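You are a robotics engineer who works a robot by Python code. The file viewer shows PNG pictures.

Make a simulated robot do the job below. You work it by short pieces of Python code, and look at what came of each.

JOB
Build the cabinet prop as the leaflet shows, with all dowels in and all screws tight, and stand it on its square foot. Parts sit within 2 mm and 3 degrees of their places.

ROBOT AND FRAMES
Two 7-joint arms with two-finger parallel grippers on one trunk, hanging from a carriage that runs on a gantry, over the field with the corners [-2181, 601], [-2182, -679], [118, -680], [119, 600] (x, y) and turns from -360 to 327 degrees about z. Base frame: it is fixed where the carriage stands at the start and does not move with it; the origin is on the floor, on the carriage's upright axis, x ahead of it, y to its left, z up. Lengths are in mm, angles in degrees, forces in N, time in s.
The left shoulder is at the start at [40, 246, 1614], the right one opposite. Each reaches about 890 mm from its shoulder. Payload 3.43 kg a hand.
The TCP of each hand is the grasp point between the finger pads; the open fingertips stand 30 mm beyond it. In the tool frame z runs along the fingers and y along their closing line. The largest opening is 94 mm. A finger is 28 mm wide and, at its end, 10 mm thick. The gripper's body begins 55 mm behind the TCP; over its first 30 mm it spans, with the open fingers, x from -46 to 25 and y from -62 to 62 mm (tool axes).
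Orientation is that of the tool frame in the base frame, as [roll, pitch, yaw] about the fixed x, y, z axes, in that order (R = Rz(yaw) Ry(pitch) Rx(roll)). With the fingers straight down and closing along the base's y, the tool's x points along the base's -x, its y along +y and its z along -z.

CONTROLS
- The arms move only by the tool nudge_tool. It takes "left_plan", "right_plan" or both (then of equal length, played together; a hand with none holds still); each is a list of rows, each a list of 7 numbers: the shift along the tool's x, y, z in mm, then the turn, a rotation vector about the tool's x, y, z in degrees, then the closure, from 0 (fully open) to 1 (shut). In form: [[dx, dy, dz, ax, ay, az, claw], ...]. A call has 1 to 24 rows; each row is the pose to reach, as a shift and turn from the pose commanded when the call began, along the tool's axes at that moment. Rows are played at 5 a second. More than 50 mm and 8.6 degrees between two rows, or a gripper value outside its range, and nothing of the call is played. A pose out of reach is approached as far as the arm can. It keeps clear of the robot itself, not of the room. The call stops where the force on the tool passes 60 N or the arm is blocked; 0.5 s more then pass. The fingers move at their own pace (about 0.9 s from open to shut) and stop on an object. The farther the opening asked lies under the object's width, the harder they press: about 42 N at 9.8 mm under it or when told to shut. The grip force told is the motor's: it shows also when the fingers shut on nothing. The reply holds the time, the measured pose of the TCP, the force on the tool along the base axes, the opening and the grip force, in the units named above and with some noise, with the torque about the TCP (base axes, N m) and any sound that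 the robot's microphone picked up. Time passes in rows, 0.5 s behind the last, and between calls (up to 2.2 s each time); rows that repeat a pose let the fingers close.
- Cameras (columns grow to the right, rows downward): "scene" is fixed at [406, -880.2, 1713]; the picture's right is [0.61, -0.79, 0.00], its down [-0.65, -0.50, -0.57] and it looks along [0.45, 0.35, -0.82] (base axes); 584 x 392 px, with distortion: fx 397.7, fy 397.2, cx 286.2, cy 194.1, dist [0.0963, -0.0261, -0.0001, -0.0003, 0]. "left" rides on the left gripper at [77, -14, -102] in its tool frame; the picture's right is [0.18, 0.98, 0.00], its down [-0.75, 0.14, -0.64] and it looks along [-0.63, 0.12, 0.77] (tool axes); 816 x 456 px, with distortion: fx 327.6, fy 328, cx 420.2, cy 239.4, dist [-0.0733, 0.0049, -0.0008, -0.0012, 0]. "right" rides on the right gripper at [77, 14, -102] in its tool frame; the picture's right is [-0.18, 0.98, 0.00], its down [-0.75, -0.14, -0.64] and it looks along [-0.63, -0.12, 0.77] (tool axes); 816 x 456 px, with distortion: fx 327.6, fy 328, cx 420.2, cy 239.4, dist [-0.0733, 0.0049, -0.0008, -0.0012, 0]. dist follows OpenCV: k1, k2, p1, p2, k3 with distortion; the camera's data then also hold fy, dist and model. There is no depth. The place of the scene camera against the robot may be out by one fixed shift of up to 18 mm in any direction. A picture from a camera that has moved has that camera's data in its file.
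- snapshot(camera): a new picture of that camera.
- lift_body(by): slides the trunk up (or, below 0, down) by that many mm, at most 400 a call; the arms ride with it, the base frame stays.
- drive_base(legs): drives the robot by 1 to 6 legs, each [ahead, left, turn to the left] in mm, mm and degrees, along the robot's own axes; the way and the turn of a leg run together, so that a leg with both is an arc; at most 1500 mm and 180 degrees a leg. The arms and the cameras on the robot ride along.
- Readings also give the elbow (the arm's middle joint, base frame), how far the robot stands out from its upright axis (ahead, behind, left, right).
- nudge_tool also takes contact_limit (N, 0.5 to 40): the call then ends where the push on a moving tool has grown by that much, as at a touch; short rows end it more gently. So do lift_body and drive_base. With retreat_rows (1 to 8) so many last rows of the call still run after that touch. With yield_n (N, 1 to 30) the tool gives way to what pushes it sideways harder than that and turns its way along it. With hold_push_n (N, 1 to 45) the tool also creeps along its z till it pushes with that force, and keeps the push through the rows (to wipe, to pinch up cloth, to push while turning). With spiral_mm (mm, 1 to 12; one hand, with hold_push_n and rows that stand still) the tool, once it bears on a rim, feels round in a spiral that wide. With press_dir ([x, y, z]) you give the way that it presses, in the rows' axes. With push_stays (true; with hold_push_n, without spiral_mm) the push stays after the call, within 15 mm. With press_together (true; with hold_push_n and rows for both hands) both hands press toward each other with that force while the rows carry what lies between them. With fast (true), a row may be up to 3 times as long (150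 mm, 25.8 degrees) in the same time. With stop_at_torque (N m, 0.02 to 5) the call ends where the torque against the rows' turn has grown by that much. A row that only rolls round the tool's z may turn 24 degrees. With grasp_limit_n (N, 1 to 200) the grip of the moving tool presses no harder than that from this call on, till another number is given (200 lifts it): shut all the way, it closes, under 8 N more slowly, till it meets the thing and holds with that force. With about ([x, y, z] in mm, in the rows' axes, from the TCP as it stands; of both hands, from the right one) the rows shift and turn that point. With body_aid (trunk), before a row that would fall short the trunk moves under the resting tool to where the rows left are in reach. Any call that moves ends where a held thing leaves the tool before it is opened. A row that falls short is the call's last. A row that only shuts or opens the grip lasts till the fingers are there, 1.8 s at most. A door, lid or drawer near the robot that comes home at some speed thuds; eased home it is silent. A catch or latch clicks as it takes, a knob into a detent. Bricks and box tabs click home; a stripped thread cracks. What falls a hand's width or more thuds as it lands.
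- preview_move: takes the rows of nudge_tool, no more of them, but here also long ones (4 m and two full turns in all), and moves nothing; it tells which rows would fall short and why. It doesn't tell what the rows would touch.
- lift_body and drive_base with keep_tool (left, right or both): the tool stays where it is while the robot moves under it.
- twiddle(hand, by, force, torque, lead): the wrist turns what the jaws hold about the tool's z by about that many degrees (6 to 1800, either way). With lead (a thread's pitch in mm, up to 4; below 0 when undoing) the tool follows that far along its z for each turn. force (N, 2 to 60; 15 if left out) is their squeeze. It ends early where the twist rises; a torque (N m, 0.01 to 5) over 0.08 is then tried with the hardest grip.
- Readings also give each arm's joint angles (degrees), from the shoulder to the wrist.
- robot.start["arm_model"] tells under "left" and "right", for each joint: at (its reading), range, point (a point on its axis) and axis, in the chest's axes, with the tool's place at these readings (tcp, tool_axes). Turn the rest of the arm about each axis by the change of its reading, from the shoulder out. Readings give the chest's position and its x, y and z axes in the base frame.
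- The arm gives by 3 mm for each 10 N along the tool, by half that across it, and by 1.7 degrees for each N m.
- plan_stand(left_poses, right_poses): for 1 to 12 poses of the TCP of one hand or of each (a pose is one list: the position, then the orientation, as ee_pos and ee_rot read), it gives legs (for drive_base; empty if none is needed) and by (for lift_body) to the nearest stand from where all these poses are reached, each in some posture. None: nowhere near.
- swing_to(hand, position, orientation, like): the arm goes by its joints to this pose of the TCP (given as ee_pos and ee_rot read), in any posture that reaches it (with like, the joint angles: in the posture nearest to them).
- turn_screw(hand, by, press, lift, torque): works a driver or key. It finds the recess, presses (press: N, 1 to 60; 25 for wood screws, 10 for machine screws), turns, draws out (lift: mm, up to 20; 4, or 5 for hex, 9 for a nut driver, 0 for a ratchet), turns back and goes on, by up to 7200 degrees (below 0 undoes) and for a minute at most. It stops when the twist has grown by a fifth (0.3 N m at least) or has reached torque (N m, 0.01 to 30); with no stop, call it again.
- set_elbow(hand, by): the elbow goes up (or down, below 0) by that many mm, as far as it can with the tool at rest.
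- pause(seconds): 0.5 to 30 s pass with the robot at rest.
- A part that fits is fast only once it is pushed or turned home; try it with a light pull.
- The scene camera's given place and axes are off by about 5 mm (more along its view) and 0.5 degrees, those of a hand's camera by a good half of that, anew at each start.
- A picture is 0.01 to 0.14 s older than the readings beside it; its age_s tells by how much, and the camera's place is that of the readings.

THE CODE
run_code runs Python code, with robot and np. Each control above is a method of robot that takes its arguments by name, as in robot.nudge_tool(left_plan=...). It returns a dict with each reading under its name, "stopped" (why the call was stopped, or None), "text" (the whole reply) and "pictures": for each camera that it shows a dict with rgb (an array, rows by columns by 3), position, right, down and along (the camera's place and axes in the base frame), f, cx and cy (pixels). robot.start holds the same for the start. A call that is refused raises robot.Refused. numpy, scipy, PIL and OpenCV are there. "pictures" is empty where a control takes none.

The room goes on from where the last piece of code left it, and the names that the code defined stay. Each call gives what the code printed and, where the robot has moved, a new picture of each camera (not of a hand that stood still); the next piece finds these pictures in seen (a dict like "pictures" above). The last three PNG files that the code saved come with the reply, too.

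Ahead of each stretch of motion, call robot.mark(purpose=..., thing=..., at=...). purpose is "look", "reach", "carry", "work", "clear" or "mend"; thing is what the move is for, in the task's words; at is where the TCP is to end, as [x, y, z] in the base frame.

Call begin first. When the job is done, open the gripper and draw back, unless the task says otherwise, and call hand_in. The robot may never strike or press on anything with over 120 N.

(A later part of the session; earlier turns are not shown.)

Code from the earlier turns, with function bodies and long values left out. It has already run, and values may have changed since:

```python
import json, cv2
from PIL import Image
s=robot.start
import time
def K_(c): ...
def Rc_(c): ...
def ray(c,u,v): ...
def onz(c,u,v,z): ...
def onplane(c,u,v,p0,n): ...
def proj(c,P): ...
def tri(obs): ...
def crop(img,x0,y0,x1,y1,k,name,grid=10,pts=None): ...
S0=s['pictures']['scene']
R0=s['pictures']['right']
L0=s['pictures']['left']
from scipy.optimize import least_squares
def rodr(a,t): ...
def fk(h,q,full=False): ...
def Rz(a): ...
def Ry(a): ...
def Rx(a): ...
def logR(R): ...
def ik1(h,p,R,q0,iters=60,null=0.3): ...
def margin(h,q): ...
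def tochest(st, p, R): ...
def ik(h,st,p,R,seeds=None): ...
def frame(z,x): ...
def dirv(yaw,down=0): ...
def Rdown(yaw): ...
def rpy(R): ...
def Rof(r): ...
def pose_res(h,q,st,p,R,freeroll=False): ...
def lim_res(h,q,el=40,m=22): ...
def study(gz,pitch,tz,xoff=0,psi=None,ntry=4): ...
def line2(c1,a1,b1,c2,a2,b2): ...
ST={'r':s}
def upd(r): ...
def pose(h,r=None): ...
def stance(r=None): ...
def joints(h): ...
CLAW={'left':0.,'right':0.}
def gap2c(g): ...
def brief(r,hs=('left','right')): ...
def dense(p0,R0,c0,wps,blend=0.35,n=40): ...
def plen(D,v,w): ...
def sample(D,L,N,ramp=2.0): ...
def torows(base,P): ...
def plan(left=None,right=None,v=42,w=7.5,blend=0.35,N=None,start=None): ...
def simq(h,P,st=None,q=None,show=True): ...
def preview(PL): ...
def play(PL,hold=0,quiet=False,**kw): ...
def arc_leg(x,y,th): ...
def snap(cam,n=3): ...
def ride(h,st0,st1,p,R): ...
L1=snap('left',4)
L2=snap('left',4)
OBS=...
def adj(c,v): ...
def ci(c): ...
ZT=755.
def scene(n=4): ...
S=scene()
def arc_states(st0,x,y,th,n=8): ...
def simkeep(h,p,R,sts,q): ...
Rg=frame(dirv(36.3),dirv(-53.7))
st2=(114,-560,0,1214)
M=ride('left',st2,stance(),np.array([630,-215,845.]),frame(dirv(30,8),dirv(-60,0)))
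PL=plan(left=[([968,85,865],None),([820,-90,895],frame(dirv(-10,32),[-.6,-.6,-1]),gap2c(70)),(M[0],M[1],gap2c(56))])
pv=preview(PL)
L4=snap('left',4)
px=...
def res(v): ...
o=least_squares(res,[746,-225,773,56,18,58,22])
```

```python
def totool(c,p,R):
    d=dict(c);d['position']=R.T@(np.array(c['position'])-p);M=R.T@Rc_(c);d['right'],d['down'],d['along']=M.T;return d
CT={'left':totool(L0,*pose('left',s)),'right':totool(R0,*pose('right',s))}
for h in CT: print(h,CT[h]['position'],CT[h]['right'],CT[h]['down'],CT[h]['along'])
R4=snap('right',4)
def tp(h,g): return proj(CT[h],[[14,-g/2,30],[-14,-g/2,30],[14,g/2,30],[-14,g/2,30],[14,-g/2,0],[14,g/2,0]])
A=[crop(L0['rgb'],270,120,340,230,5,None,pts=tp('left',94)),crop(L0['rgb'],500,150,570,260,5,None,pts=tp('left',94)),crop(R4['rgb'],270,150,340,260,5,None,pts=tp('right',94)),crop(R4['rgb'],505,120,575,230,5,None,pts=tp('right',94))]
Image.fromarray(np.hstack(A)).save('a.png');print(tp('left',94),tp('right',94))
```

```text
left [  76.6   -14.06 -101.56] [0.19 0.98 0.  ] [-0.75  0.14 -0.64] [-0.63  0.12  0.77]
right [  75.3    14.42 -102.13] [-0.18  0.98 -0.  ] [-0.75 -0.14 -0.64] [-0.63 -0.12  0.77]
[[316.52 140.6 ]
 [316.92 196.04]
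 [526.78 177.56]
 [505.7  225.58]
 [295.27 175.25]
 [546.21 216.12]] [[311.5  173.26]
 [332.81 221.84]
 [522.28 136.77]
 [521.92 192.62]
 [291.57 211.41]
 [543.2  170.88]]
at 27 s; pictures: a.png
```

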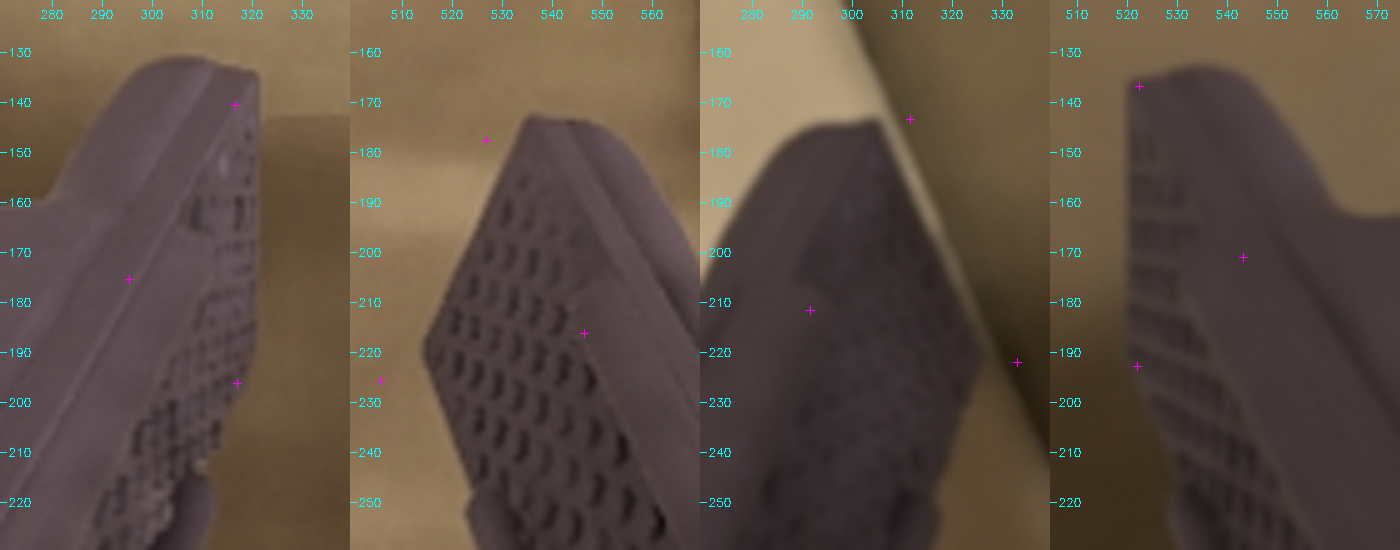

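```python
A=[crop(c['rgb'],u-20,v-18,u+20,v+18,7,None) for c,pp in ((L0,[(250,294),(347,306),(562,330),(635,337)]),(R0,[(206,339),(281,333),(498,309),(596,296)])) for u,v in pp]
B=[crop(L4['rgb'],335,130,385,210,6,None),crop(L4['rgb'],470,155,520,235,6,None)]
Image.fromarray(np.vstack([np.hstack(A[:4]),np.hstack(A[4:])])).save('a.png');Image.fromarray(np.hstack(B)).save('b.png')
```

```text
at 27 s; pictures: a.png, b.png
```

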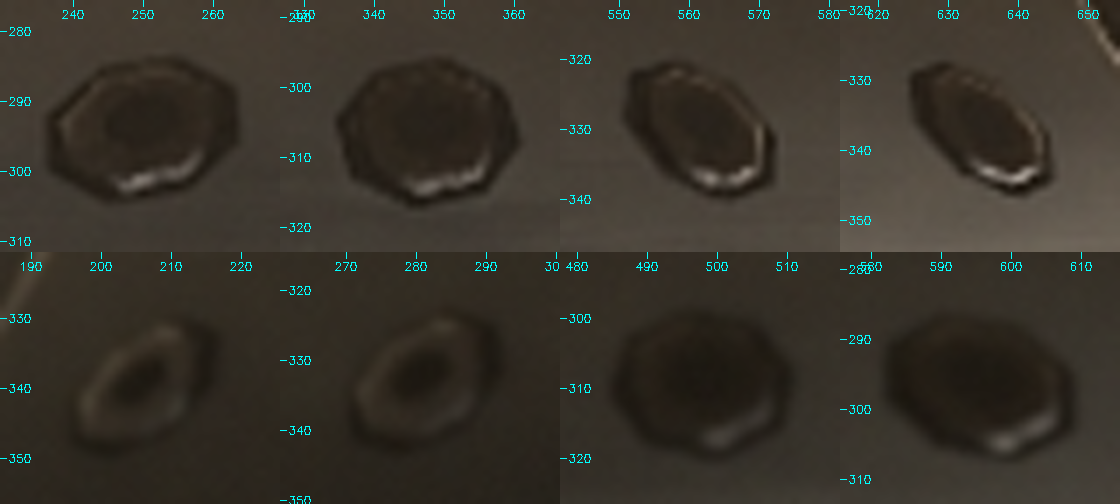

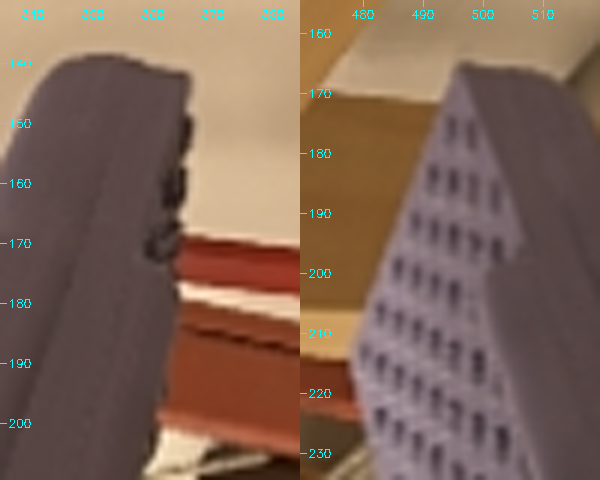

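```python
ps=[robot.snapshot(camera='left')['pictures']['left'] for i in range(4)]
print(np.array([np.r_[p['position'],np.array(p['along'])*100] for p in ps]))
def nominal(h):
    sg=-1 if h=='left' else 1
    c=dict(CT[h]);c['position']=np.array([77,14*sg,-102.]);return c
# nominal axes: symmetric mean of the two
Ml=Rc_(CT['left']);Mr=Rc_(CT['right']);F=np.diag([1,-1,1]);G=np.diag([-1,1,1]);Mm=(Ml+F@Mr@G)/2;print(Ml,F@Mr@G)
NOM={}
for h,M in (('left',Mm),('right',F@Mm@G)):
    c=nominal(h);c['right'],c['down'],c['along']=M.T;c['right'],c['down'],c['along']=Rc_(c).T;c.pop('rgb');NOM[h]=c
def campose(h,c):
    R=Rc_(c)@Rc_(NOM[h]).T;return np.array(c['position'])-R@NOM[h]['position'],R
def toworld(ct,p,R,rgb=None):
    d=dict(ct);d['position']=R@ct['position']+p;d['right'],d['down'],d['along']=(R@Rc_(ct)).T;d['rgb']=rgb;return d
for h,c,rr in (('left',L0,s),('right',R0,s),('left',L4,ST['r']),('right',R4,ST['r'])): print(h,campose(h,c)[0]-pose(h,rr)[0],np.degrees(logR(campose(h,c)[1].T@pose(h,rr)[1])))
FING=[('left',94,-1,1,321.3,134.3),('left',94,-1,-1,321,190),('left',94,1,1,535.2,172.5),('left',94,1,-1,514,220),('left',56.2,-1,1,366.3,142),('left',56.2,1,1,496,165),('left',56.2,1,-1,477.6,214),
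('right',94,-1,1,305.3,173.2),('right',94,-1,-1,326,220.5),('right',94,1,1,520,135.6),('right',94,1,-1,520,191)]
BOLT=[('left',-1,1,250,294),('left',-1,0,347.7,306.4),('left',1,0,561.6,330),('left',1,1,634.7,336.9),('right',-1,1,206.4,338.6),('right',-1,0,281.2,333.3),('right',1,0,497.9,309.4),('right',1,1,595.6,296.3)]
OBS['pNR']=[(S0,180,188.7),(R0,499,255),(L4,519,29.7)];OBS['pNL']=[(S0,170,149),(L4,440,84.4)];OBS['pNRb']=[(R0,497,247.8),(L4,545.6,36)];OBS['pNLb']=[(L4,457,87.6)]
OBS['lf']=[(L1,466,58.5),(L2,203,154)]
names=list(OBS);X0=np.array([tri(OBS[n])[0] if len(OBS[n])>1 else [833,-92,755] for n in names]);cams=[S0,R0,L0,L1,L2,L4];hs=[None,'right','left','left','left','left']
PO=[None]+[campose(h,c) for h,c in zip(hs[1:],cams[1:])]
def res(v):
    M={'left':adj(NOM['left'],v[6:12]),'right':adj(NOM['right'],v[12:18])};g=v[18:25];dn=v[25:55].reshape(5,6);X=v[55:].reshape(-1,3);e=[]
    C=[adj(S0,v[:6])]+[adj(toworld(M[hs[i]],*PO[i]),dn[i-1]) for i in range(1,6)]
    for n,x in zip(names,X):
        for c,u,w in OBS[n]: e+=list((proj(C[ci(c)],x)[0]-[u,w])/0.6)
    for h,gp,sy,sx,u,w in FING: e+=list((proj(M[h],[sx*g[0],sy*(gp/2+g[2]),g[1]])[0]-[u,w])/0.6)
    for h,sy,k,u,w in BOLT: e+=list((proj(M[h],[g[3],sy*g[5+k],g[4]])[0]-[u,w])/0.4)
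    e+=[(g[0]-14)/.5,(g[1]-30)/.7,g[2]/.3]
    e+=list(v[:3]/12)+list(v[3:6]/.4)+list(v[6:9]/2)+list(v[9:12]/.25)+list(v[12:15]/2)+list(v[15:18]/.25)+list((dn/[.5,.5,.5,.07,.07,.07]).ravel())
    P=dict(zip(names,X));Z={k:p[2] for k,p in P.items()};e+=list(3*np.array([Z['tFL']-Z['tNL'],Z['tNR']-Z['tNL'],Z['fFR']-Z['fFL'],Z['fFR']-Z['fNL'],Z['pFL']-Z['pFR'],Z['pFL']-Z['pNR'],Z['pFL']-Z['pNL'],Z['gFL']-Z['gNL'],Z['gFL']-Z['gFR'],Z['pNRb']-Z['tNL'],Z['pNLb']-Z['tNL'],*(P['pNRb']-P['pNR'])[:2],*(P['pNLb']-P['pNL'])[:2]]))
    return np.array(e)
o=least_squares(res,np.r_[np.zeros(18),14,30,0,25,-65,20,40,np.zeros(30),X0.ravel()]);print(o.cost,len(o.fun));print(o.x[:18].reshape(3,6),o.x[18:25]);print(o.x[25:55].reshape(5,6))
PT=dict(zip(names,o.x[55:].reshape(-1,3)))
for n in PT: print(n,PT[n],end='; ')
D=lambda a,b:round(np.linalg.norm(PT[a]-PT[b]),1)
print(D('fFR','fFL'),D('fFL','fNL'),D('pFL','pFR'),D('pNR','pNL'),D('pNR','pFR'),D('gFL','gNL'),D('gFL','gFR'),D('tNL','tNR'),D('tNL','tFL'))
BA=o.x.copy()
```

```text
[[ 577.9  -337.9   868.4    33.59   91.18  -23.61]
 [ 577.9  -337.9   868.4    33.59   91.18  -23.61]
 [ 577.9  -337.9   868.4    33.59   91.18  -23.61]
 [ 577.9  -337.9   868.4    33.59   91.18  -23.61]]
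[[ 0.19 -0.75 -0.63]
 [ 0.98  0.14  0.12]
 [ 0.   -0.64  0.77]] [[ 0.18 -0.75 -0.63]
 [ 0.98  0.14  0.12]
 [ 0.   -0.64  0.77]]
left [ 0.25 -0.01 -0.55] [-0.03 -0.08  0.08]
right [1.85 0.46 0.24] [-0.03  0.08  0.08]
left [1.45 0.71 0.26] [0.19 0.12 0.04]
right [ 2.26 -0.16  0.92] [-0.2   0.07  0.02]
56.71479228875598 196
[[ 5.14 -2.83  0.59  0.02  0.04  0.69]
 [-2.64 -3.32 -0.28 -0.22 -0.35 -0.16]
 [-2.46  2.1   0.26  0.06 -0.32 -0.13]] [ 13.69  29.33   0.63  24.69 -64.56  21.38  38.96]
[[-0.03  0.06  0.07  0.03 -0.01 -0.06]
 [ 0.26  0.19  0.14 -0.03 -0.06  0.13]
 [-0.02  0.15  0.35  0.06 -0.04 -0.06]
 [-0.34 -0.09 -0.42 -0.01  0.03 -0.  ]
 [ 0.12 -0.3  -0.14 -0.02  0.01 -0.02]]
fFR [1077.65  -35.11  777.71]; fFL [1046.57  183.71  777.67]; fNL [828.26 152.1  777.73]; pFL [1183.95 -322.68  777.6 ]; pFR [1096.93 -457.59  777.67]; pNR [ 747.4  -223.96  777.53]; gFL [1075.33 -632.28  778.12]; gNL [ 873.7  -546.05  778.08]; gFR [1037.56 -723.72  778.19]; tFL [1453.66  307.    759.56]; tNL [798.6  304.55 759.55]; tNR [  800.86 -1085.72   759.55]; rNL [1092.46 -652.59  834.79]; rFL [1162.95 -656.04  829.43]; rNR [1093.29 -842.57  828.34]; pNL [835.3  -90.48 777.68]; pNRb [ 747.4  -223.97  759.61]; pNLb [835.25 -90.45 759.51]; lf [1209.74  -86.56  758.94]; 221.0 220.6 160.5 159.8 420.4 219.3 98.9 1390.3 655.1
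at 27 s; pictures: none, as the robot has not moved
```

```python
MNT={'left':adj(NOM['left'],BA[6:12]),'right':adj(NOM['right'],BA[12:18])};SADJ=BA[:6]
def hand(h,n=3):
    c=snap(h,n);p1,R1=campose(h,c);p2,R2=pose(h);p=(p1+p2)/2;R=R1@cv2.Rodrigues(logR(R1.T@R2)/2)[0]
    d=toworld(MNT[h],p,R,c['rgb']);d['tp']=p;d['tR']=R;d['h']=h;return d
ZT=759.5;XE=800.
Cp=np.array([747.4,-224,768.5]);ap=dirv(-33.75);npp=dirv(56.25)
G1=np.array([759,-230,769.])
robot.mark(purpose='reach',thing='post',at=list(G1))
PL=plan(left=[(G1-Rg[:,2]*105+[0,0,8],Rg),(G1-Rg[:,2]*55,Rg)],v=30);q=simq('left',PL['left'])
r=play(PL)
L5=hand('left')
pts=proj(L5,[Cp+[0,0,9],Cp-[0,0,9],Cp+160*npp+[0,0,9],Cp+160*npp-[0,0,9]]);print(pts)
crop(L5['rgb'],330,0,530,220,4,'a.png',pts=pts)
```

```text
left rows 7 err 0.0 min margins [ 54.  21. 124.  39.  24. 106.  64.] end q [ 13.   0. -23.  61.  59.   5. 108.]
t 28.8 stopped: None | stance [ 113.  -562.9   -0.5 1213.4]
  left [717.0, -264.4, 768.1] [-90.1, 0.1, -53.6] F [-0.2, -1.2, -0.3] T [-0.01, 0.03, 0.03] gap 56.2 grip 0.1 q [9.6, -9.8, -4.3, 65.2, 44.2, 16.5, 93.4]
  >> left joints allow a turn about the tool's z of: [310.0, -10.0]
[[403.14 183.57]
 [436.43 188.99]
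 [400.45 152.24]
 [418.37 155.33]]
at 29 s; pictures: scene, left, a.png
```

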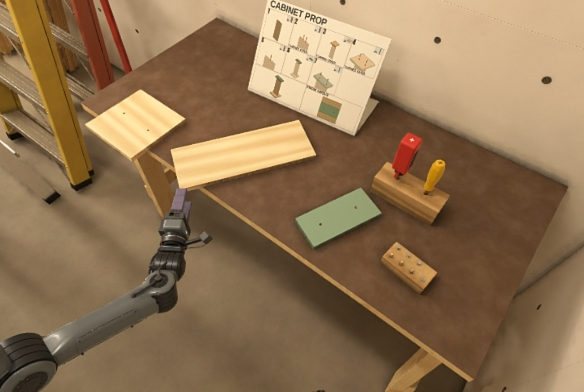

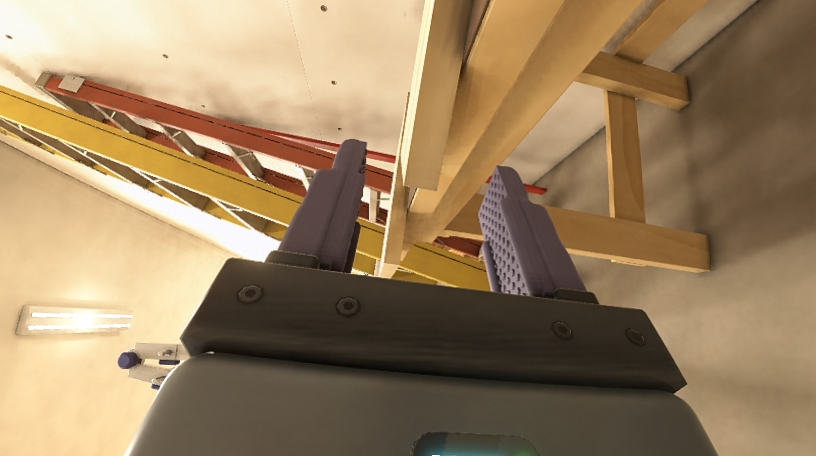

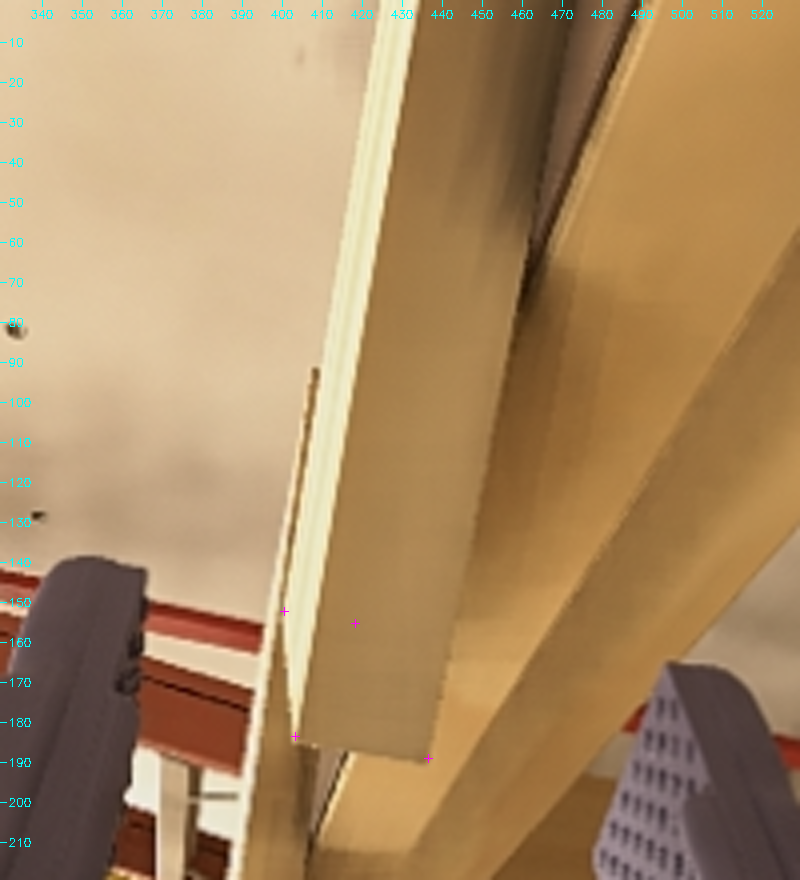

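```python
def setbase(h,p,R): ST['r']=dict(ST['r']);ST['r'][h+'_ee_pos']=list(np.round(p,2));ST['r'][h+'_ee_rot']=list(np.round(rpy(R),2))
setbase('left',L5['tp'],L5['tR'])
PL=plan(left=[(G1,Rg,gap2c(44))],v=20);PL['left']+=[(G1,Rg,1.0)]
r=play(PL,hold=1)
if not r['stopped'] and 13<r['left_finger_gap']<20:
    robot.mark(purpose='work',thing='post',at=list(G1-[96,0,0]))
    p,R=pose('left');r=play(plan(left=[(p-[96,0,0],R)],v=16))
```

```text
t 31.9 stopped: None | stance [ 112.8 -563.    -0.5 1213.4]
  left [757.9, -229.1, 769.6] [-90.1, 0.2, -53.5] F [1.7, 0.2, -0.2] T [0.01, 0.04, 0.04] gap 22.3 grip 42.0 q [17.5, -7.4, -0.2, 56.1, 41.0, 17.0, 95.1]
  >> left joints allow a turn about the tool's z of: [360.0, -30.0]
at 32 s; pictures: scene, left
```

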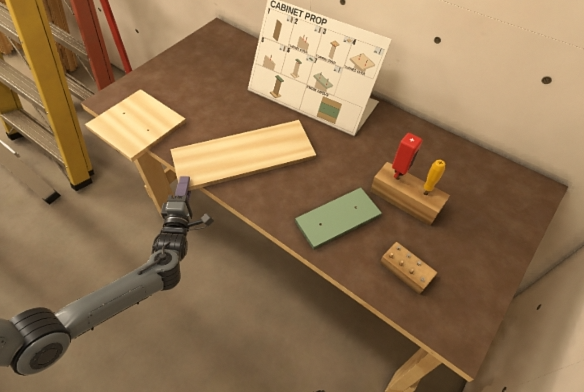

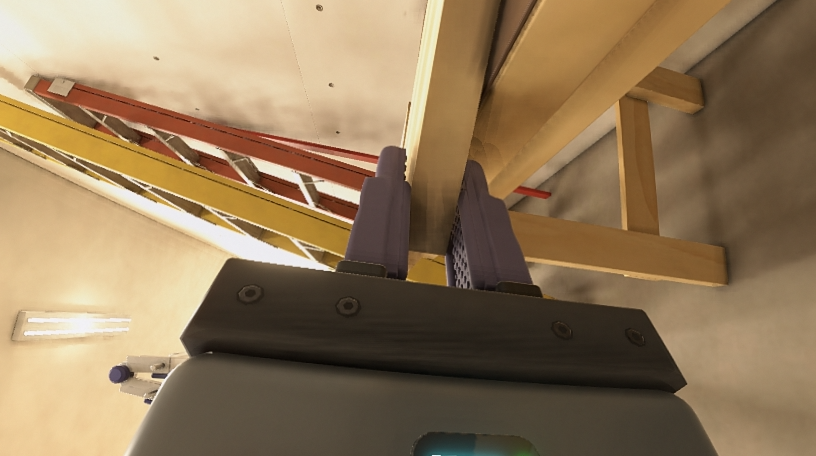

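```python
r=upd(robot.pause(seconds=0.5));brief(r,('left',))
L6=hand('left');crop(L6['rgb'],350,110,530,300,5,'a.png')
```

```text
t 32.4 stopped: None | stance [ 112.7 -563.    -0.5 1213.4]
  left [757.9, -229.1, 769.6] [-90.1, 0.2, -53.5] F [0.8, -1.5, -0.5] T [0.0, 0.09, 0.03] gap 22.3 grip 42.4 q [17.5, -7.4, -0.2, 56.0, 41.0, 17.0, 95.1]
at 32 s; pictures: scene, a.png
```

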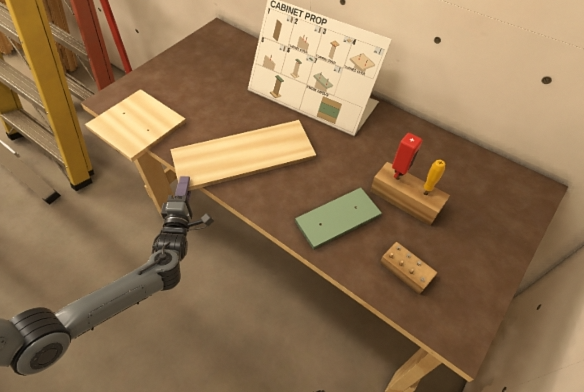

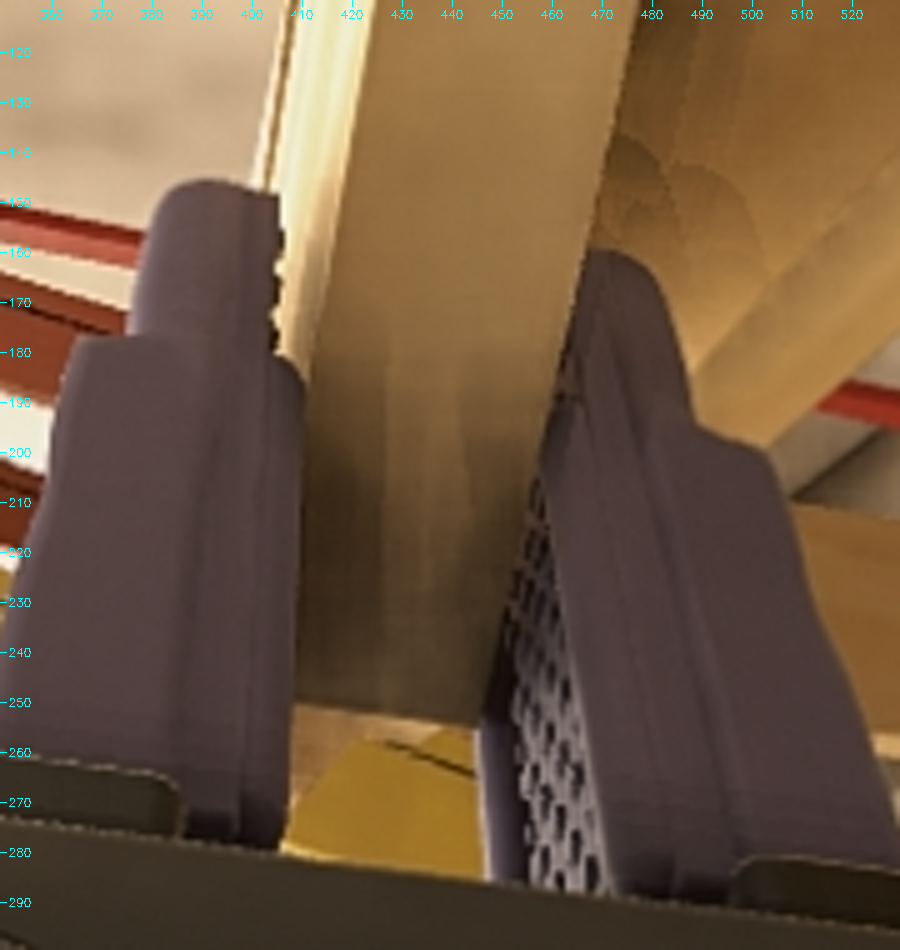

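```python
robot.mark(purpose='work',thing='post',at=list(G1-[96,0,0]))
p,R=pose('left');r=play(plan(left=[(p-[96,0,0],R)],v=16))
L7=hand('left');S=scene()
pts=proj(L7,[Cp+[-96,0,9],Cp-[96,0,9]]);print(pts)
crop(S['rgb'],120,110,320,230,5,'a.png',pts=proj(S,[PT[k]-[96,0,0] for k in('pNL','pFL','pFR','pNR')]))
```

```text
t 34.5 stopped: None | stance [ 112.8 -563.    -0.5 1213.9]
  left [662.2, -227.8, 769.7] [-89.8, 0.0, -53.5] F [1.9, -0.1, -0.6] T [-0.02, -0.08, -0.04] gap 22.3 grip 42.0 q [-0.8, -5.6, -5.1, 78.0, 42.9, 13.0, 94.2]
  >> left joints allow a turn about the tool's z of: [290.0, -40.0]
[[404.47 246.43]
 [449.44 252.86]]
at 34 s; pictures: scene, left, a.png
```

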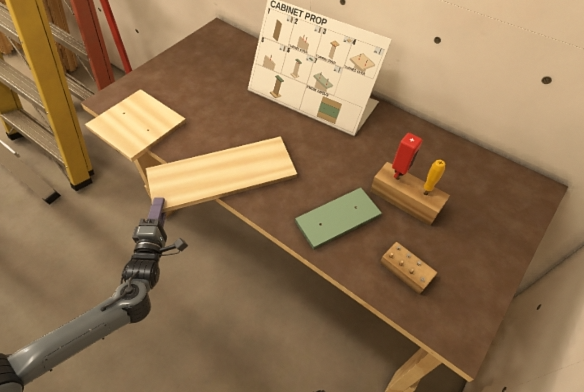

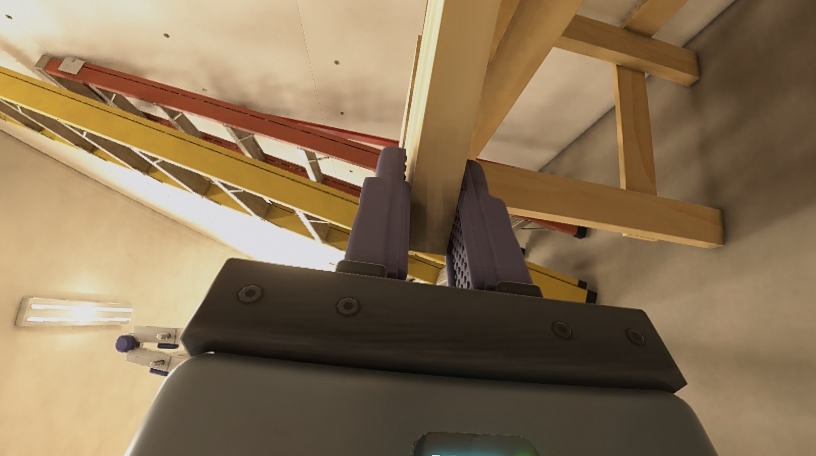

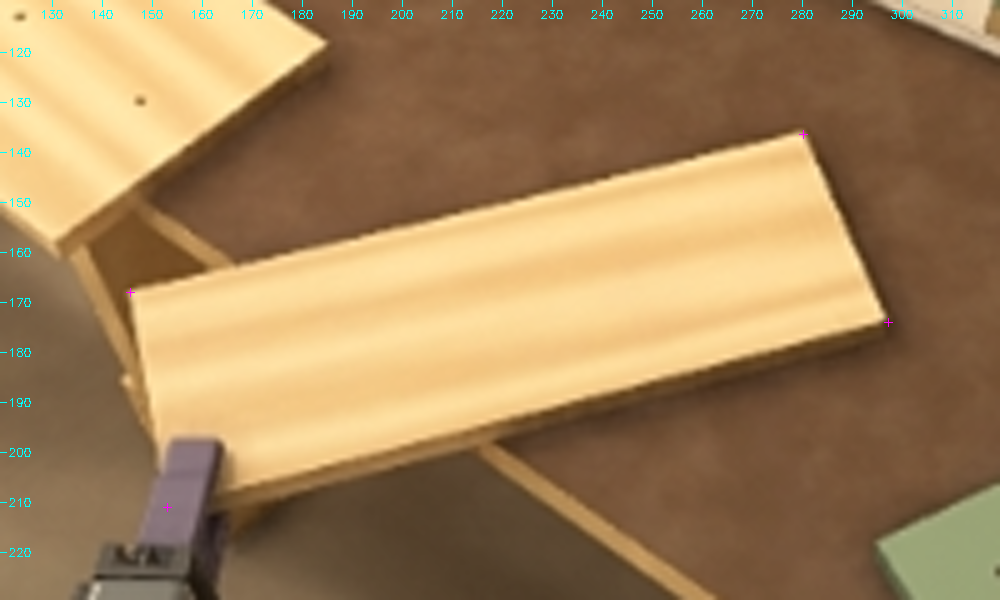

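```python
S=scene(6)
print('holder top',[onz(S,u,v,ZT+30) for u,v in [(382,256),(396,241),(437,272),(422.7,288.7)]])
print('dowel tops',[onz(S,u,v,ZT+45) for u,v in [(391.3,254),(401.5,261.5),(411.7,269.7)]])
print('screws',[onz(S,u,v,ZT+33) for u,v in [(398.3,247.8),(408.3,255.3),(418.5,262.8),(422.3,278.8)]])
def leftpose(c,psi,gz=1064.5,pitch=20,dep=56): return np.array([c[0],c[1],gz])-dirv(psi)*dep,frame(dirv(psi,pitch),[0,0,-1])
def sc(h,q,e,el=45):
    m=margin(h,q);m[3]=(q[3]-20)*0.7 if q[3]<100 else m[3];m[1]+=5;return m.min()-10*e
def bestR(st,p,yaws=(None,)):
    q,e=ik1('right',*tochest(st,p,Rdown(st[2]-5)),[50,5,0,50,0,-90,0],iters=25,null=0.15);return sc('right',q,e),q
def bestL(st,c,psi):
    q,e=ik1('left',*tochest(st,*leftpose(c,psi)),[45,0,-20,50,-30,0,10],iters=25,null=0.15);return sc('left',q,e),q
c=np.array([815,-460.,0]);t=time.time();out=[]
for th in (25,32,40):
  for y0 in (-680,-620,-560,-500):
    for psi in (-25,-40,-55):
        B=max((min(bestR(st,[905,-850,815])[0],bestL(st,c,psi)[0]),st[3]) for st in [(116,y0,th,z) for z in (1080,1160)])
        if B[0]<0: continue
        A=max((min(bestR(st,c+dirv(psi)*22+[0,0,1235])[0],bestL(st,c,psi)[0]),st[3]) for st in [(116,y0,th,z) for z in (1280,1340,1400)])
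        out.append((round(min(A[0],B[0]),1),th,y0,psi,np.round(B,1),np.round(A,1)))
for x in sorted(out,key=lambda x:-x[0])[:8]: print(x)
print(time.time()-t)
```

```text
holder top [array([ 917.14, -792.51,  789.5 ]), array([ 977.02, -798.86,  789.5 ]), array([ 963.18, -918.55,  789.5 ]), array([ 902.45, -911.34,  789.5 ])]
dowel tops [array([ 928.14, -809.18,  804.5 ]), array([ 925.74, -838.74,  804.5 ]), array([ 921.75, -868.34,  804.5 ])]
screws [array([ 961.46, -813.33,  792.5 ]), array([ 958.34, -843.09,  792.5 ]), array([ 955.6 , -872.41,  792.5 ]), array([ 923.05, -899.05,  792.5 ])]
(np.float64(4.6), 32, -680, -25, array([  11., 1160.]), array([   4.6, 1400. ]))
(np.float64(3.7), 25, -620, -25, array([  15.8, 1160. ]), array([   3.7, 1400. ]))
(np.float64(2.3), 25, -620, -40, array([  15.8, 1160. ]), array([   2.3, 1400. ]))
(np.float64(1.0), 32, -680, -40, array([  11., 1160.]), array([   1., 1340.]))
(np.float64(-3.3), 25, -620, -55, array([   8.9, 1160. ]), array([  -3.3, 1340. ]))
(np.float64(-10.4), 40, -680, -25, array([   7.3, 1160. ]), array([ -10.4, 1340. ]))
(np.float64(-11.3), 25, -560, -25, array([  16.5, 1160. ]), array([ -11.3, 1340. ]))
(np.float64(-11.6), 32, -620, -25, array([  11.2, 1160. ]), array([ -11.6, 1340. ]))
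4.266158103942871
at 34 s; pictures: none, as the robot has not moved
```

```python
def opt_shared(c,picks,tz,offs,shared=True,psi=None,seed=0,el=42):
    nP=len(picks);nO=len(offs)
    def un(v):
        B=(116,v[0],v[1],v[2]);A=(116,v[0],v[1],v[3]) if shared else (116,v[4],v[5],v[3]);return B,A,(v[6] if psi is None else psi),v[7:].reshape(-1,7)
    def res(v):
        B,A,ps,Q=un(v);lp=leftpose(c,ps);e=[3*pose_res('left',Q[0],B,*lp),lim_res('left',Q[0],el),3*pose_res('left',Q[1],A,*lp),lim_res('left',Q[1],el),0.05*Q[:,2],0.01*Q[:,6],[np.clip(v[3]-v[2]-395,0,None)],0.001*(v[4:7]-[-450,10,-40])]
        for i,p in enumerate(picks): e+=[3*pose_res('right',Q[2+i],B,p,Rdown(0),True),lim_res('right',Q[2+i],el)]
        for i,o_ in enumerate(offs): q=Q[2+nP+i];e+=[3*pose_res('right',q,A,np.array([c[0],c[1],tz])+dirv(ps)*o_,Rdown(0),True),lim_res('right',q,el)]
        return np.concatenate(e)
    v0=np.r_[-600,27,1160,1400,-450,12,-35,[55,0,0,45,-40,-10,0],[40,0,-30,45,-20,20,20],[45,5,0,45,0,-85,0]*nP,[70,-5,0,45,0,-105,0]*nO]
    o=least_squares(res,v0,max_nfev=60);B,A,ps,Q=un(o.x);print('cost',round(o.cost),'B',np.round(B),'A',np.round(A),'psi',round(ps));print(Q.round());return B,A,ps,Q
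t=time.time()
_=opt_shared((815,-480),[[923,-839,822]],1235,[22]);print(time.time()-t)
_=opt_shared((815,-480),[[956,-843,955]],1392,[58],shared=False);print(time.time()-t)
```

```text
cost 66 B [ 116. -644.   28. 1179.] A [ 116. -644.   28. 1518.] psi -14
[[  50.   -1.  -38.   84.  -31.  -46.   46.]
 [  43.   -3.  -73.   43.    5.   -3.   46.]
 [  51.   22.   17.   41.    0.  -96.   -0.]
 [  61.   -4.   -1.   40.   -3. -101.    0.]]
1.7150278091430664
cost 199 B [ 116. -724.   39. 1317.] A [ 116. -488.   14. 1555.] psi -27
[[  65.   -2.  -68.   48.  -27.    6.   51.]
 [  38.   -3.  -66.   41.    5.    1.   38.]
 [  48.   28.   23.   42.    1.  -95.    0.]
 [  74.   -4.   -1.   35.   -0. -109.    0.]]
6.3137712478637695
at 34 s; pictures: none, as the robot has not moved
```

```python
for c,ps in [((815,-480),None),((815,-480),-25),((815,-460),-25)]:
    _=opt_shared(c,[[956,-843,955]],1392,[58,-58],shared=True,psi=ps)
```

```text
cost 949 B [ 116. -650.   29. 1210.] A [ 116. -650.   29. 1521.] psi -22
[[  49.   -1.  -33.   78.  -39.  -35.   41.]
 [  49.   -4.  -78.   35.   -0.    9.   50.]
 [  65.   26.   12.   33.    0. -100.    0.]
 [  80.   -1.   -0.   30.   -0. -109.    0.]
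 [  63.   -7.   -9.   62.    8. -126.    0.]]
cost 951 B [ 116. -651.   28. 1209.] A [ 116. -651.   28. 1515.] psi -25
[[  50.   -1.  -31.   76.  -43.  -32.   41.]
 [  50.   -3.  -80.   35.   -2.   12.   51.]
 [  65.   26.   11.   33.    0. -100.    0.]
 [  80.   -1.   -0.   30.   -0. -110.   -0.]
 [  65.   -8.   -9.   61.    9. -125.    0.]]
cost 952 B [ 116. -633.   29. 1211.] A [ 116. -633.   29. 1514.] psi -25
[[  50.   -1.  -32.   76.  -43.  -32.   40.]
 [  51.   -3.  -82.   35.   -1.   12.   53.]
 [  65.   27.   12.   33.    0. -100.   -0.]
 [  80.   -1.   -0.   29.   -0. -109.    0.]
 [  65.   -8.   -9.   60.    9. -125.    0.]]
at 34 s; pictures: none, as the robot has not moved
```

```python
def allsol(h,st,p,R,free=True,n=14,el=40):
    out=[];rg=np.random.default_rng(1)
    for k in range(n):
        q0=np.array([60,10,0,50,0,-90,0.])+rg.normal(0,1,7)*[25,20,80,10,35,25,0]
        o=least_squares(lambda q:np.r_[3*pose_res(h,q,st,p,R,free),lim_res(h,q,el,15),0.002*q[6]],q0,max_nfev=60)
        if not any(np.abs(o.x-x).max()<15 for c_,x in out): out.append((o.cost,o.x))
    for c_,x in sorted(out,key=lambda a:a[0])[:3]: print('   ',round(c_),x.round())
c=np.array([815,-470,0.])
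for ps,st in [(-25,(116,-645,28,1515)),(-25,(116,-480,13,1560)),(-40,(116,-450,10,1540)),(-25,(116,-450,5,1600))]:
    print(ps,st)
    for o_ in(58,-58): allsol('right',st,c+dirv(ps)*o_+[0,0,1392],Rdown(0),n=8)
    q,e=ik1('left',*tochest(st,*leftpose(c,ps)),[45,0,-40,50,-10,0,30]);print('  L',q.round(),round(e,1))
lp=leftpose(c,-25)
for o_ in (58,-58):
    print(robot.plan_stand(left_poses=[list(lp[0])+list(rpy(lp[1]))],right_poses=[list(c+dirv(-25)*o_+[0,0,1392])+[180,0,180]])['text'])
```

```text
-25 (116, -645, 28, 1515)
    163 [  82.   -2.   -0.   27.   -0. -108. -157.]
    163 [  82.   -2.   -0.   27.   -0. -108.  157.]
    163 [  82.   -2.   -0.   27.    0. -108.   99.]
    305 [  65.   -9.   -6.   59.    2. -125.  -12.]
    305 [  65.   -9.   -6.   59.    2. -125.   18.]
    312 [115. -13. 154.  37.  73.  60.  51.]
  L [ 46.  -4. -60.  34. -13.  11.  32.] 0.0
-25 (116, -480, 13, 1560)
    84 [  76.   -5.   -1.   31.   -0. -107.  -99.]
    84 [  76.   -5.   -1.   31.   -0. -107.   50.]
    84 [  76.   -5.   -1.   31.   -0. -107.  -45.]
    1 [ 115.    1. -133.   53.  -70.   45.  -10.]
    173 [115. -24. 140.  50.  75.  42. -70.]
    320 [  56.  -10.   -9.   69.    4. -125.    8.]
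  L [ 34.  -4. -58.  41.   4.   1.  31.] 0.0
-40 (116, -450, 10, 1540)
    78 [  75.   -5.   -1.   36.    0. -111.    0.]
    78 [  75.   -5.   -1.   36.    0. -111.   34.]
    78 [  75.   -5.   -1.   36.    0. -111.   80.]
    192 [114. -20. 144.  40.  78.  49.  26.]
    309 [  60.  -11.  -10.   64.    6. -125.    8.]
    309 [  60.  -11.  -10.   64.    6. -125.  -10.]
  L [ 39.   0. -54.  42. -12.   7.  27.] 0.0
-25 (116, -450, 5, 1600)
    967 [ 80. -11.  -2.  16.  -0. -94.  53.]
    967 [ 80. -11.  -2.  16.  -0. -94.  -0.]
    2139 [ 97. -11. 180.  16.   6.  78.  30.]
    175 [  56.  -13.  -16.   60.   12. -118.  -12.]
    175 [  56.  -13.  -16.   60.   12. -118.  -29.]
    175 [  56.  -13.  -16.   60.   12. -118. -157.]
  L [ 32.  -4. -54.  35.  10.   5.  30.] 0.0
legs: None
by: None
legs: [[4.5, 148.2, 0.0], [0.0, 0.0, 30.0]]
by: 100.0
at 34 s; pictures: scene
```

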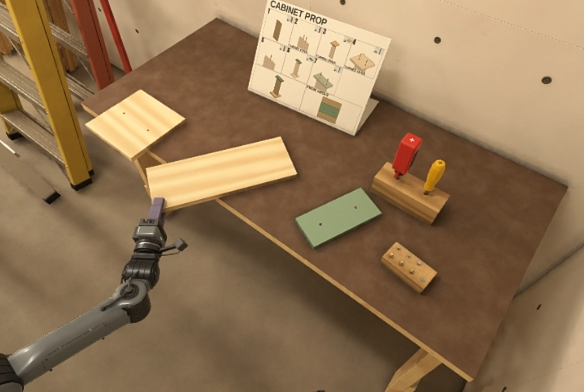

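```python
Cp2=Cp+[-96,0.5,0]
G2=Cp2+115*ap+24*npp+[0,0,0.7];print(G2)
robot.mark(purpose='reach',thing='post',at=list(G2))
p,R=pose('left')
P=[(p,R,gap2c(42))]
CLAW['left']=gap2c(42)
P+=plan(left=[(G2,Rg)],v=24)['left']+[(G2,Rg,1.0)]
r=play({'left':P},hold=1)
L8=hand('left')
```

```text
[ 760.35 -267.44  769.2 ]
t 37.7 stopped: None | stance [ 112.8 -562.9   -0.5 1213.6]
  left [759.9, -267.3, 768.2] [-90.0, 0.1, -54.0] F [0.4, 0.3, 0.1] T [0.24, 0.38, -0.02] gap 22.4 grip 41.8 q [18.7, -10.4, -2.3, 53.2, 44.2, 18.9, 95.3]
  >> left joints allow a turn about the tool's z of: [360.0, -10.0]
at 38 s; pictures: scene, left
```

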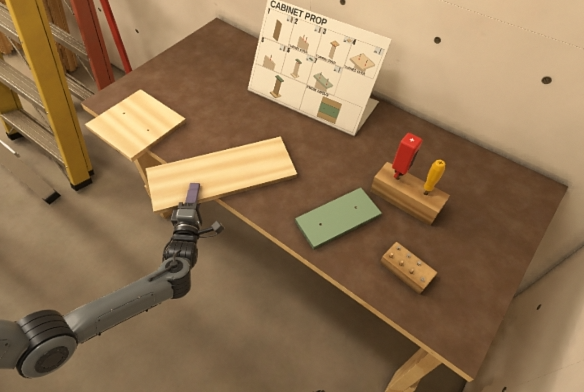

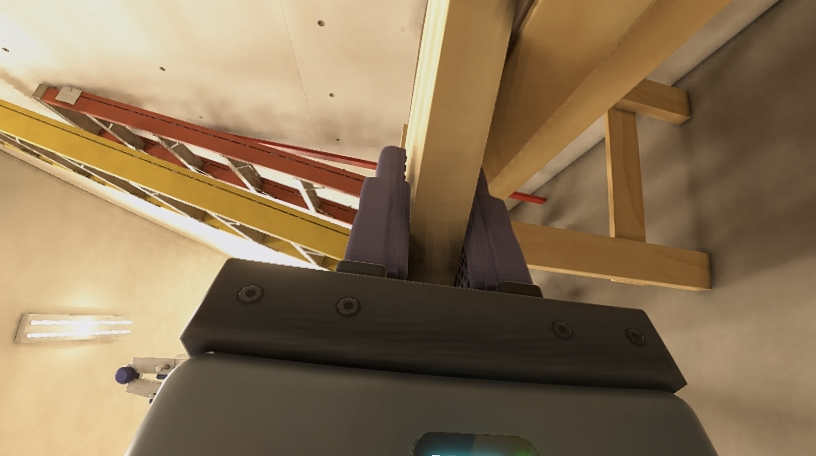

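```python
S=scene();crop(S['rgb'],130,125,310,220,5,'a.png',pts=proj(S,[PT[k]-[96,0,0] for k in('pNL','pFL','pFR','pNR')]))
def T_(p,R): M=np.eye(4);M[:3,:3]=R;M[:3,3]=p;return M
def pR(M): return M[:3,3].copy(),M[:3,:3].copy()
inv=np.linalg.inv
def app(M,P): return np.atleast_2d(np.array(P,float))@M[:3,:3].T+M[:3,3]
Tpost=T_(Cp2+80*npp,np.array([npp,np.cross(-ap,npp),-ap]).T)   # origin: middle of the foot end, x across the width, z out of that end
HP=inv(T_(L8['tp'],L8['tR']))@Tpost;print(HP)
PC=np.array([[x,y,z] for x in(-80,80) for y in(-9,9) for z in(0,-420)])
SITE=np.array([822,-475.]);PSI=-20
def postT(xy,psi,dz=0): return T_([xy[0],xy[1],ZT+420+dz],Rz(psi))
pS,RS=pR(postT(SITE,PSI,8)@inv(HP));print(pS,rpy(RS))
p,R=pose('left')
def slerp(R0,R1,t): return R0@cv2.Rodrigues(logR(R0.T@R1)*t)[0]
PL=plan(left=[(p+[0,0,45],slerp(R,RS,.03)),([760,-340,990],slerp(R,RS,.42)),([765,-420,1118],slerp(R,RS,.75)),(pS+[0,0,12],RS),(pS,RS)],v=36,w=6.5)
q=simq('left',PL['left'])
for pp,RR,_ in PL['left']:
    X=app(T_(pp,RR)@HP,PC);i=X[:,2].argmin();print(pp.round(),X[i].round(),end=' | ')
pv=preview(PL)
```

```text
[[  -0.35    0.     -0.94 -127.74]
 [  -0.      1.      0.      0.64]
 [   0.94    0.     -0.35   12.52]
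 [   0.      0.      0.      1.  ]]
[ 769.38 -456.17 1071.95] [179.49  69.79 159.54]
left rows 21 err 0.0 min margins [ 79.  16. 112.  31.  31.  63.  72.] end q [ 38.  27. -29. 107. -32. -51.  59.]
[ 760. -267.  777.] [ 998. -458.  766.] | [ 760. -268.  804.] [ 994. -463.  784.] | [ 760. -277.  834.] [ 982. -482.  791.] | [ 760. -287.  860.] [ 969. -499.  793.] | [ 760. -297.  885.] [ 955. -514.  793.] | [ 760. -307.  910.] [ 939. -525.  794.] | [ 760. -317.  935.] [ 923. -534.  795.] | [ 760. -328.  959.] [ 907. -540.  796.] | [ 760. -339.  983.] [ 891. -544.  798.] | [ 761. -351. 1006.] [ 874. -546.  800.] | [ 761. -364. 1028.] [ 858. -546.  802.] | [ 762. -377. 1049.] [ 842. -543.  806.] | [ 763. -390. 1070.] [ 827. -539.  811.] | [ 764. -403. 1090.] [ 813. -532.  817.] | [ 765. -415. 1103.] [ 799. -522.  819.] | [ 766. -425. 1108.] [ 786. -508.  815.] | [ 767. -434. 1105.] [ 775. -492.  805.] | [ 768. -442. 1097.] [ 765. -474.  794.] | [ 769. -450. 1090.] [ 756. -455.  784.] | [ 769. -456. 1081.] [ 750. -440.  777.] | [ 769. -456. 1072.] [ 744. -456.  768.] | preview: every row is in reach
at 38 s; pictures: scene, a.png
```

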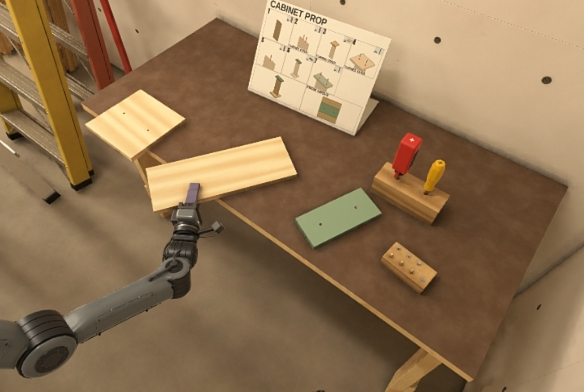

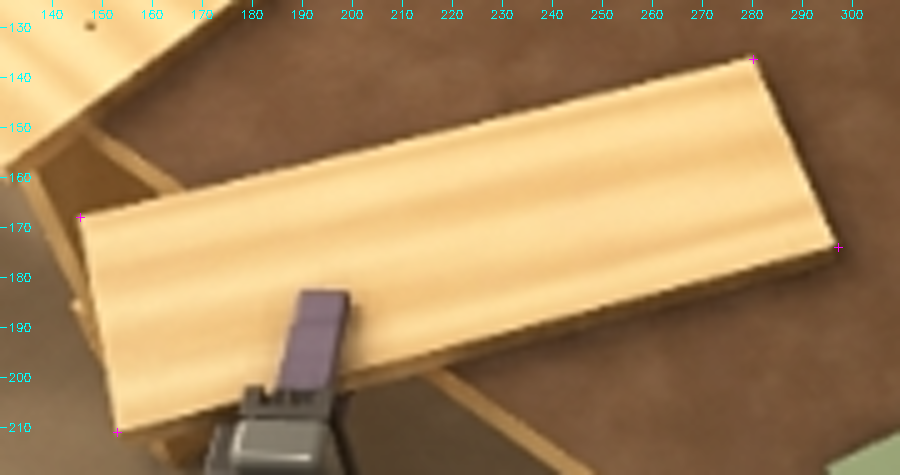

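```python
pS,RS=pR(postT(SITE,PSI,10)@inv(HP))
robot.mark(purpose='carry',thing='post',at=list(pS-[0,0,10]))
PL=plan(left=[(p+[0,0,55],slerp(R,RS,.02)),([755,-315,1005],slerp(R,RS,.42)),([763,-405,1115],slerp(R,RS,.77)),(pS+[0,0,10],RS),(pS,RS)],v=34,w=6.5,N=23)
r=play(PL,hold=1)
```

```text
t 42.9 stopped: None | stance [ 113.  -563.1   -0.5 1213.7]
  left [769.9, -453.7, 1075.1] [-179.7, 69.4, 160.3] F [0.8, -0.5, -8.0] T [0.14, 0.35, -0.01] gap 22.4 grip 41.9 q [34.3, 20.1, -21.5, 107.1, -34.2, -54.0, 52.6]
  >> left joints allow a turn about the tool's z of: [300.0, -90.0]
at 43 s; pictures: scene, left
```

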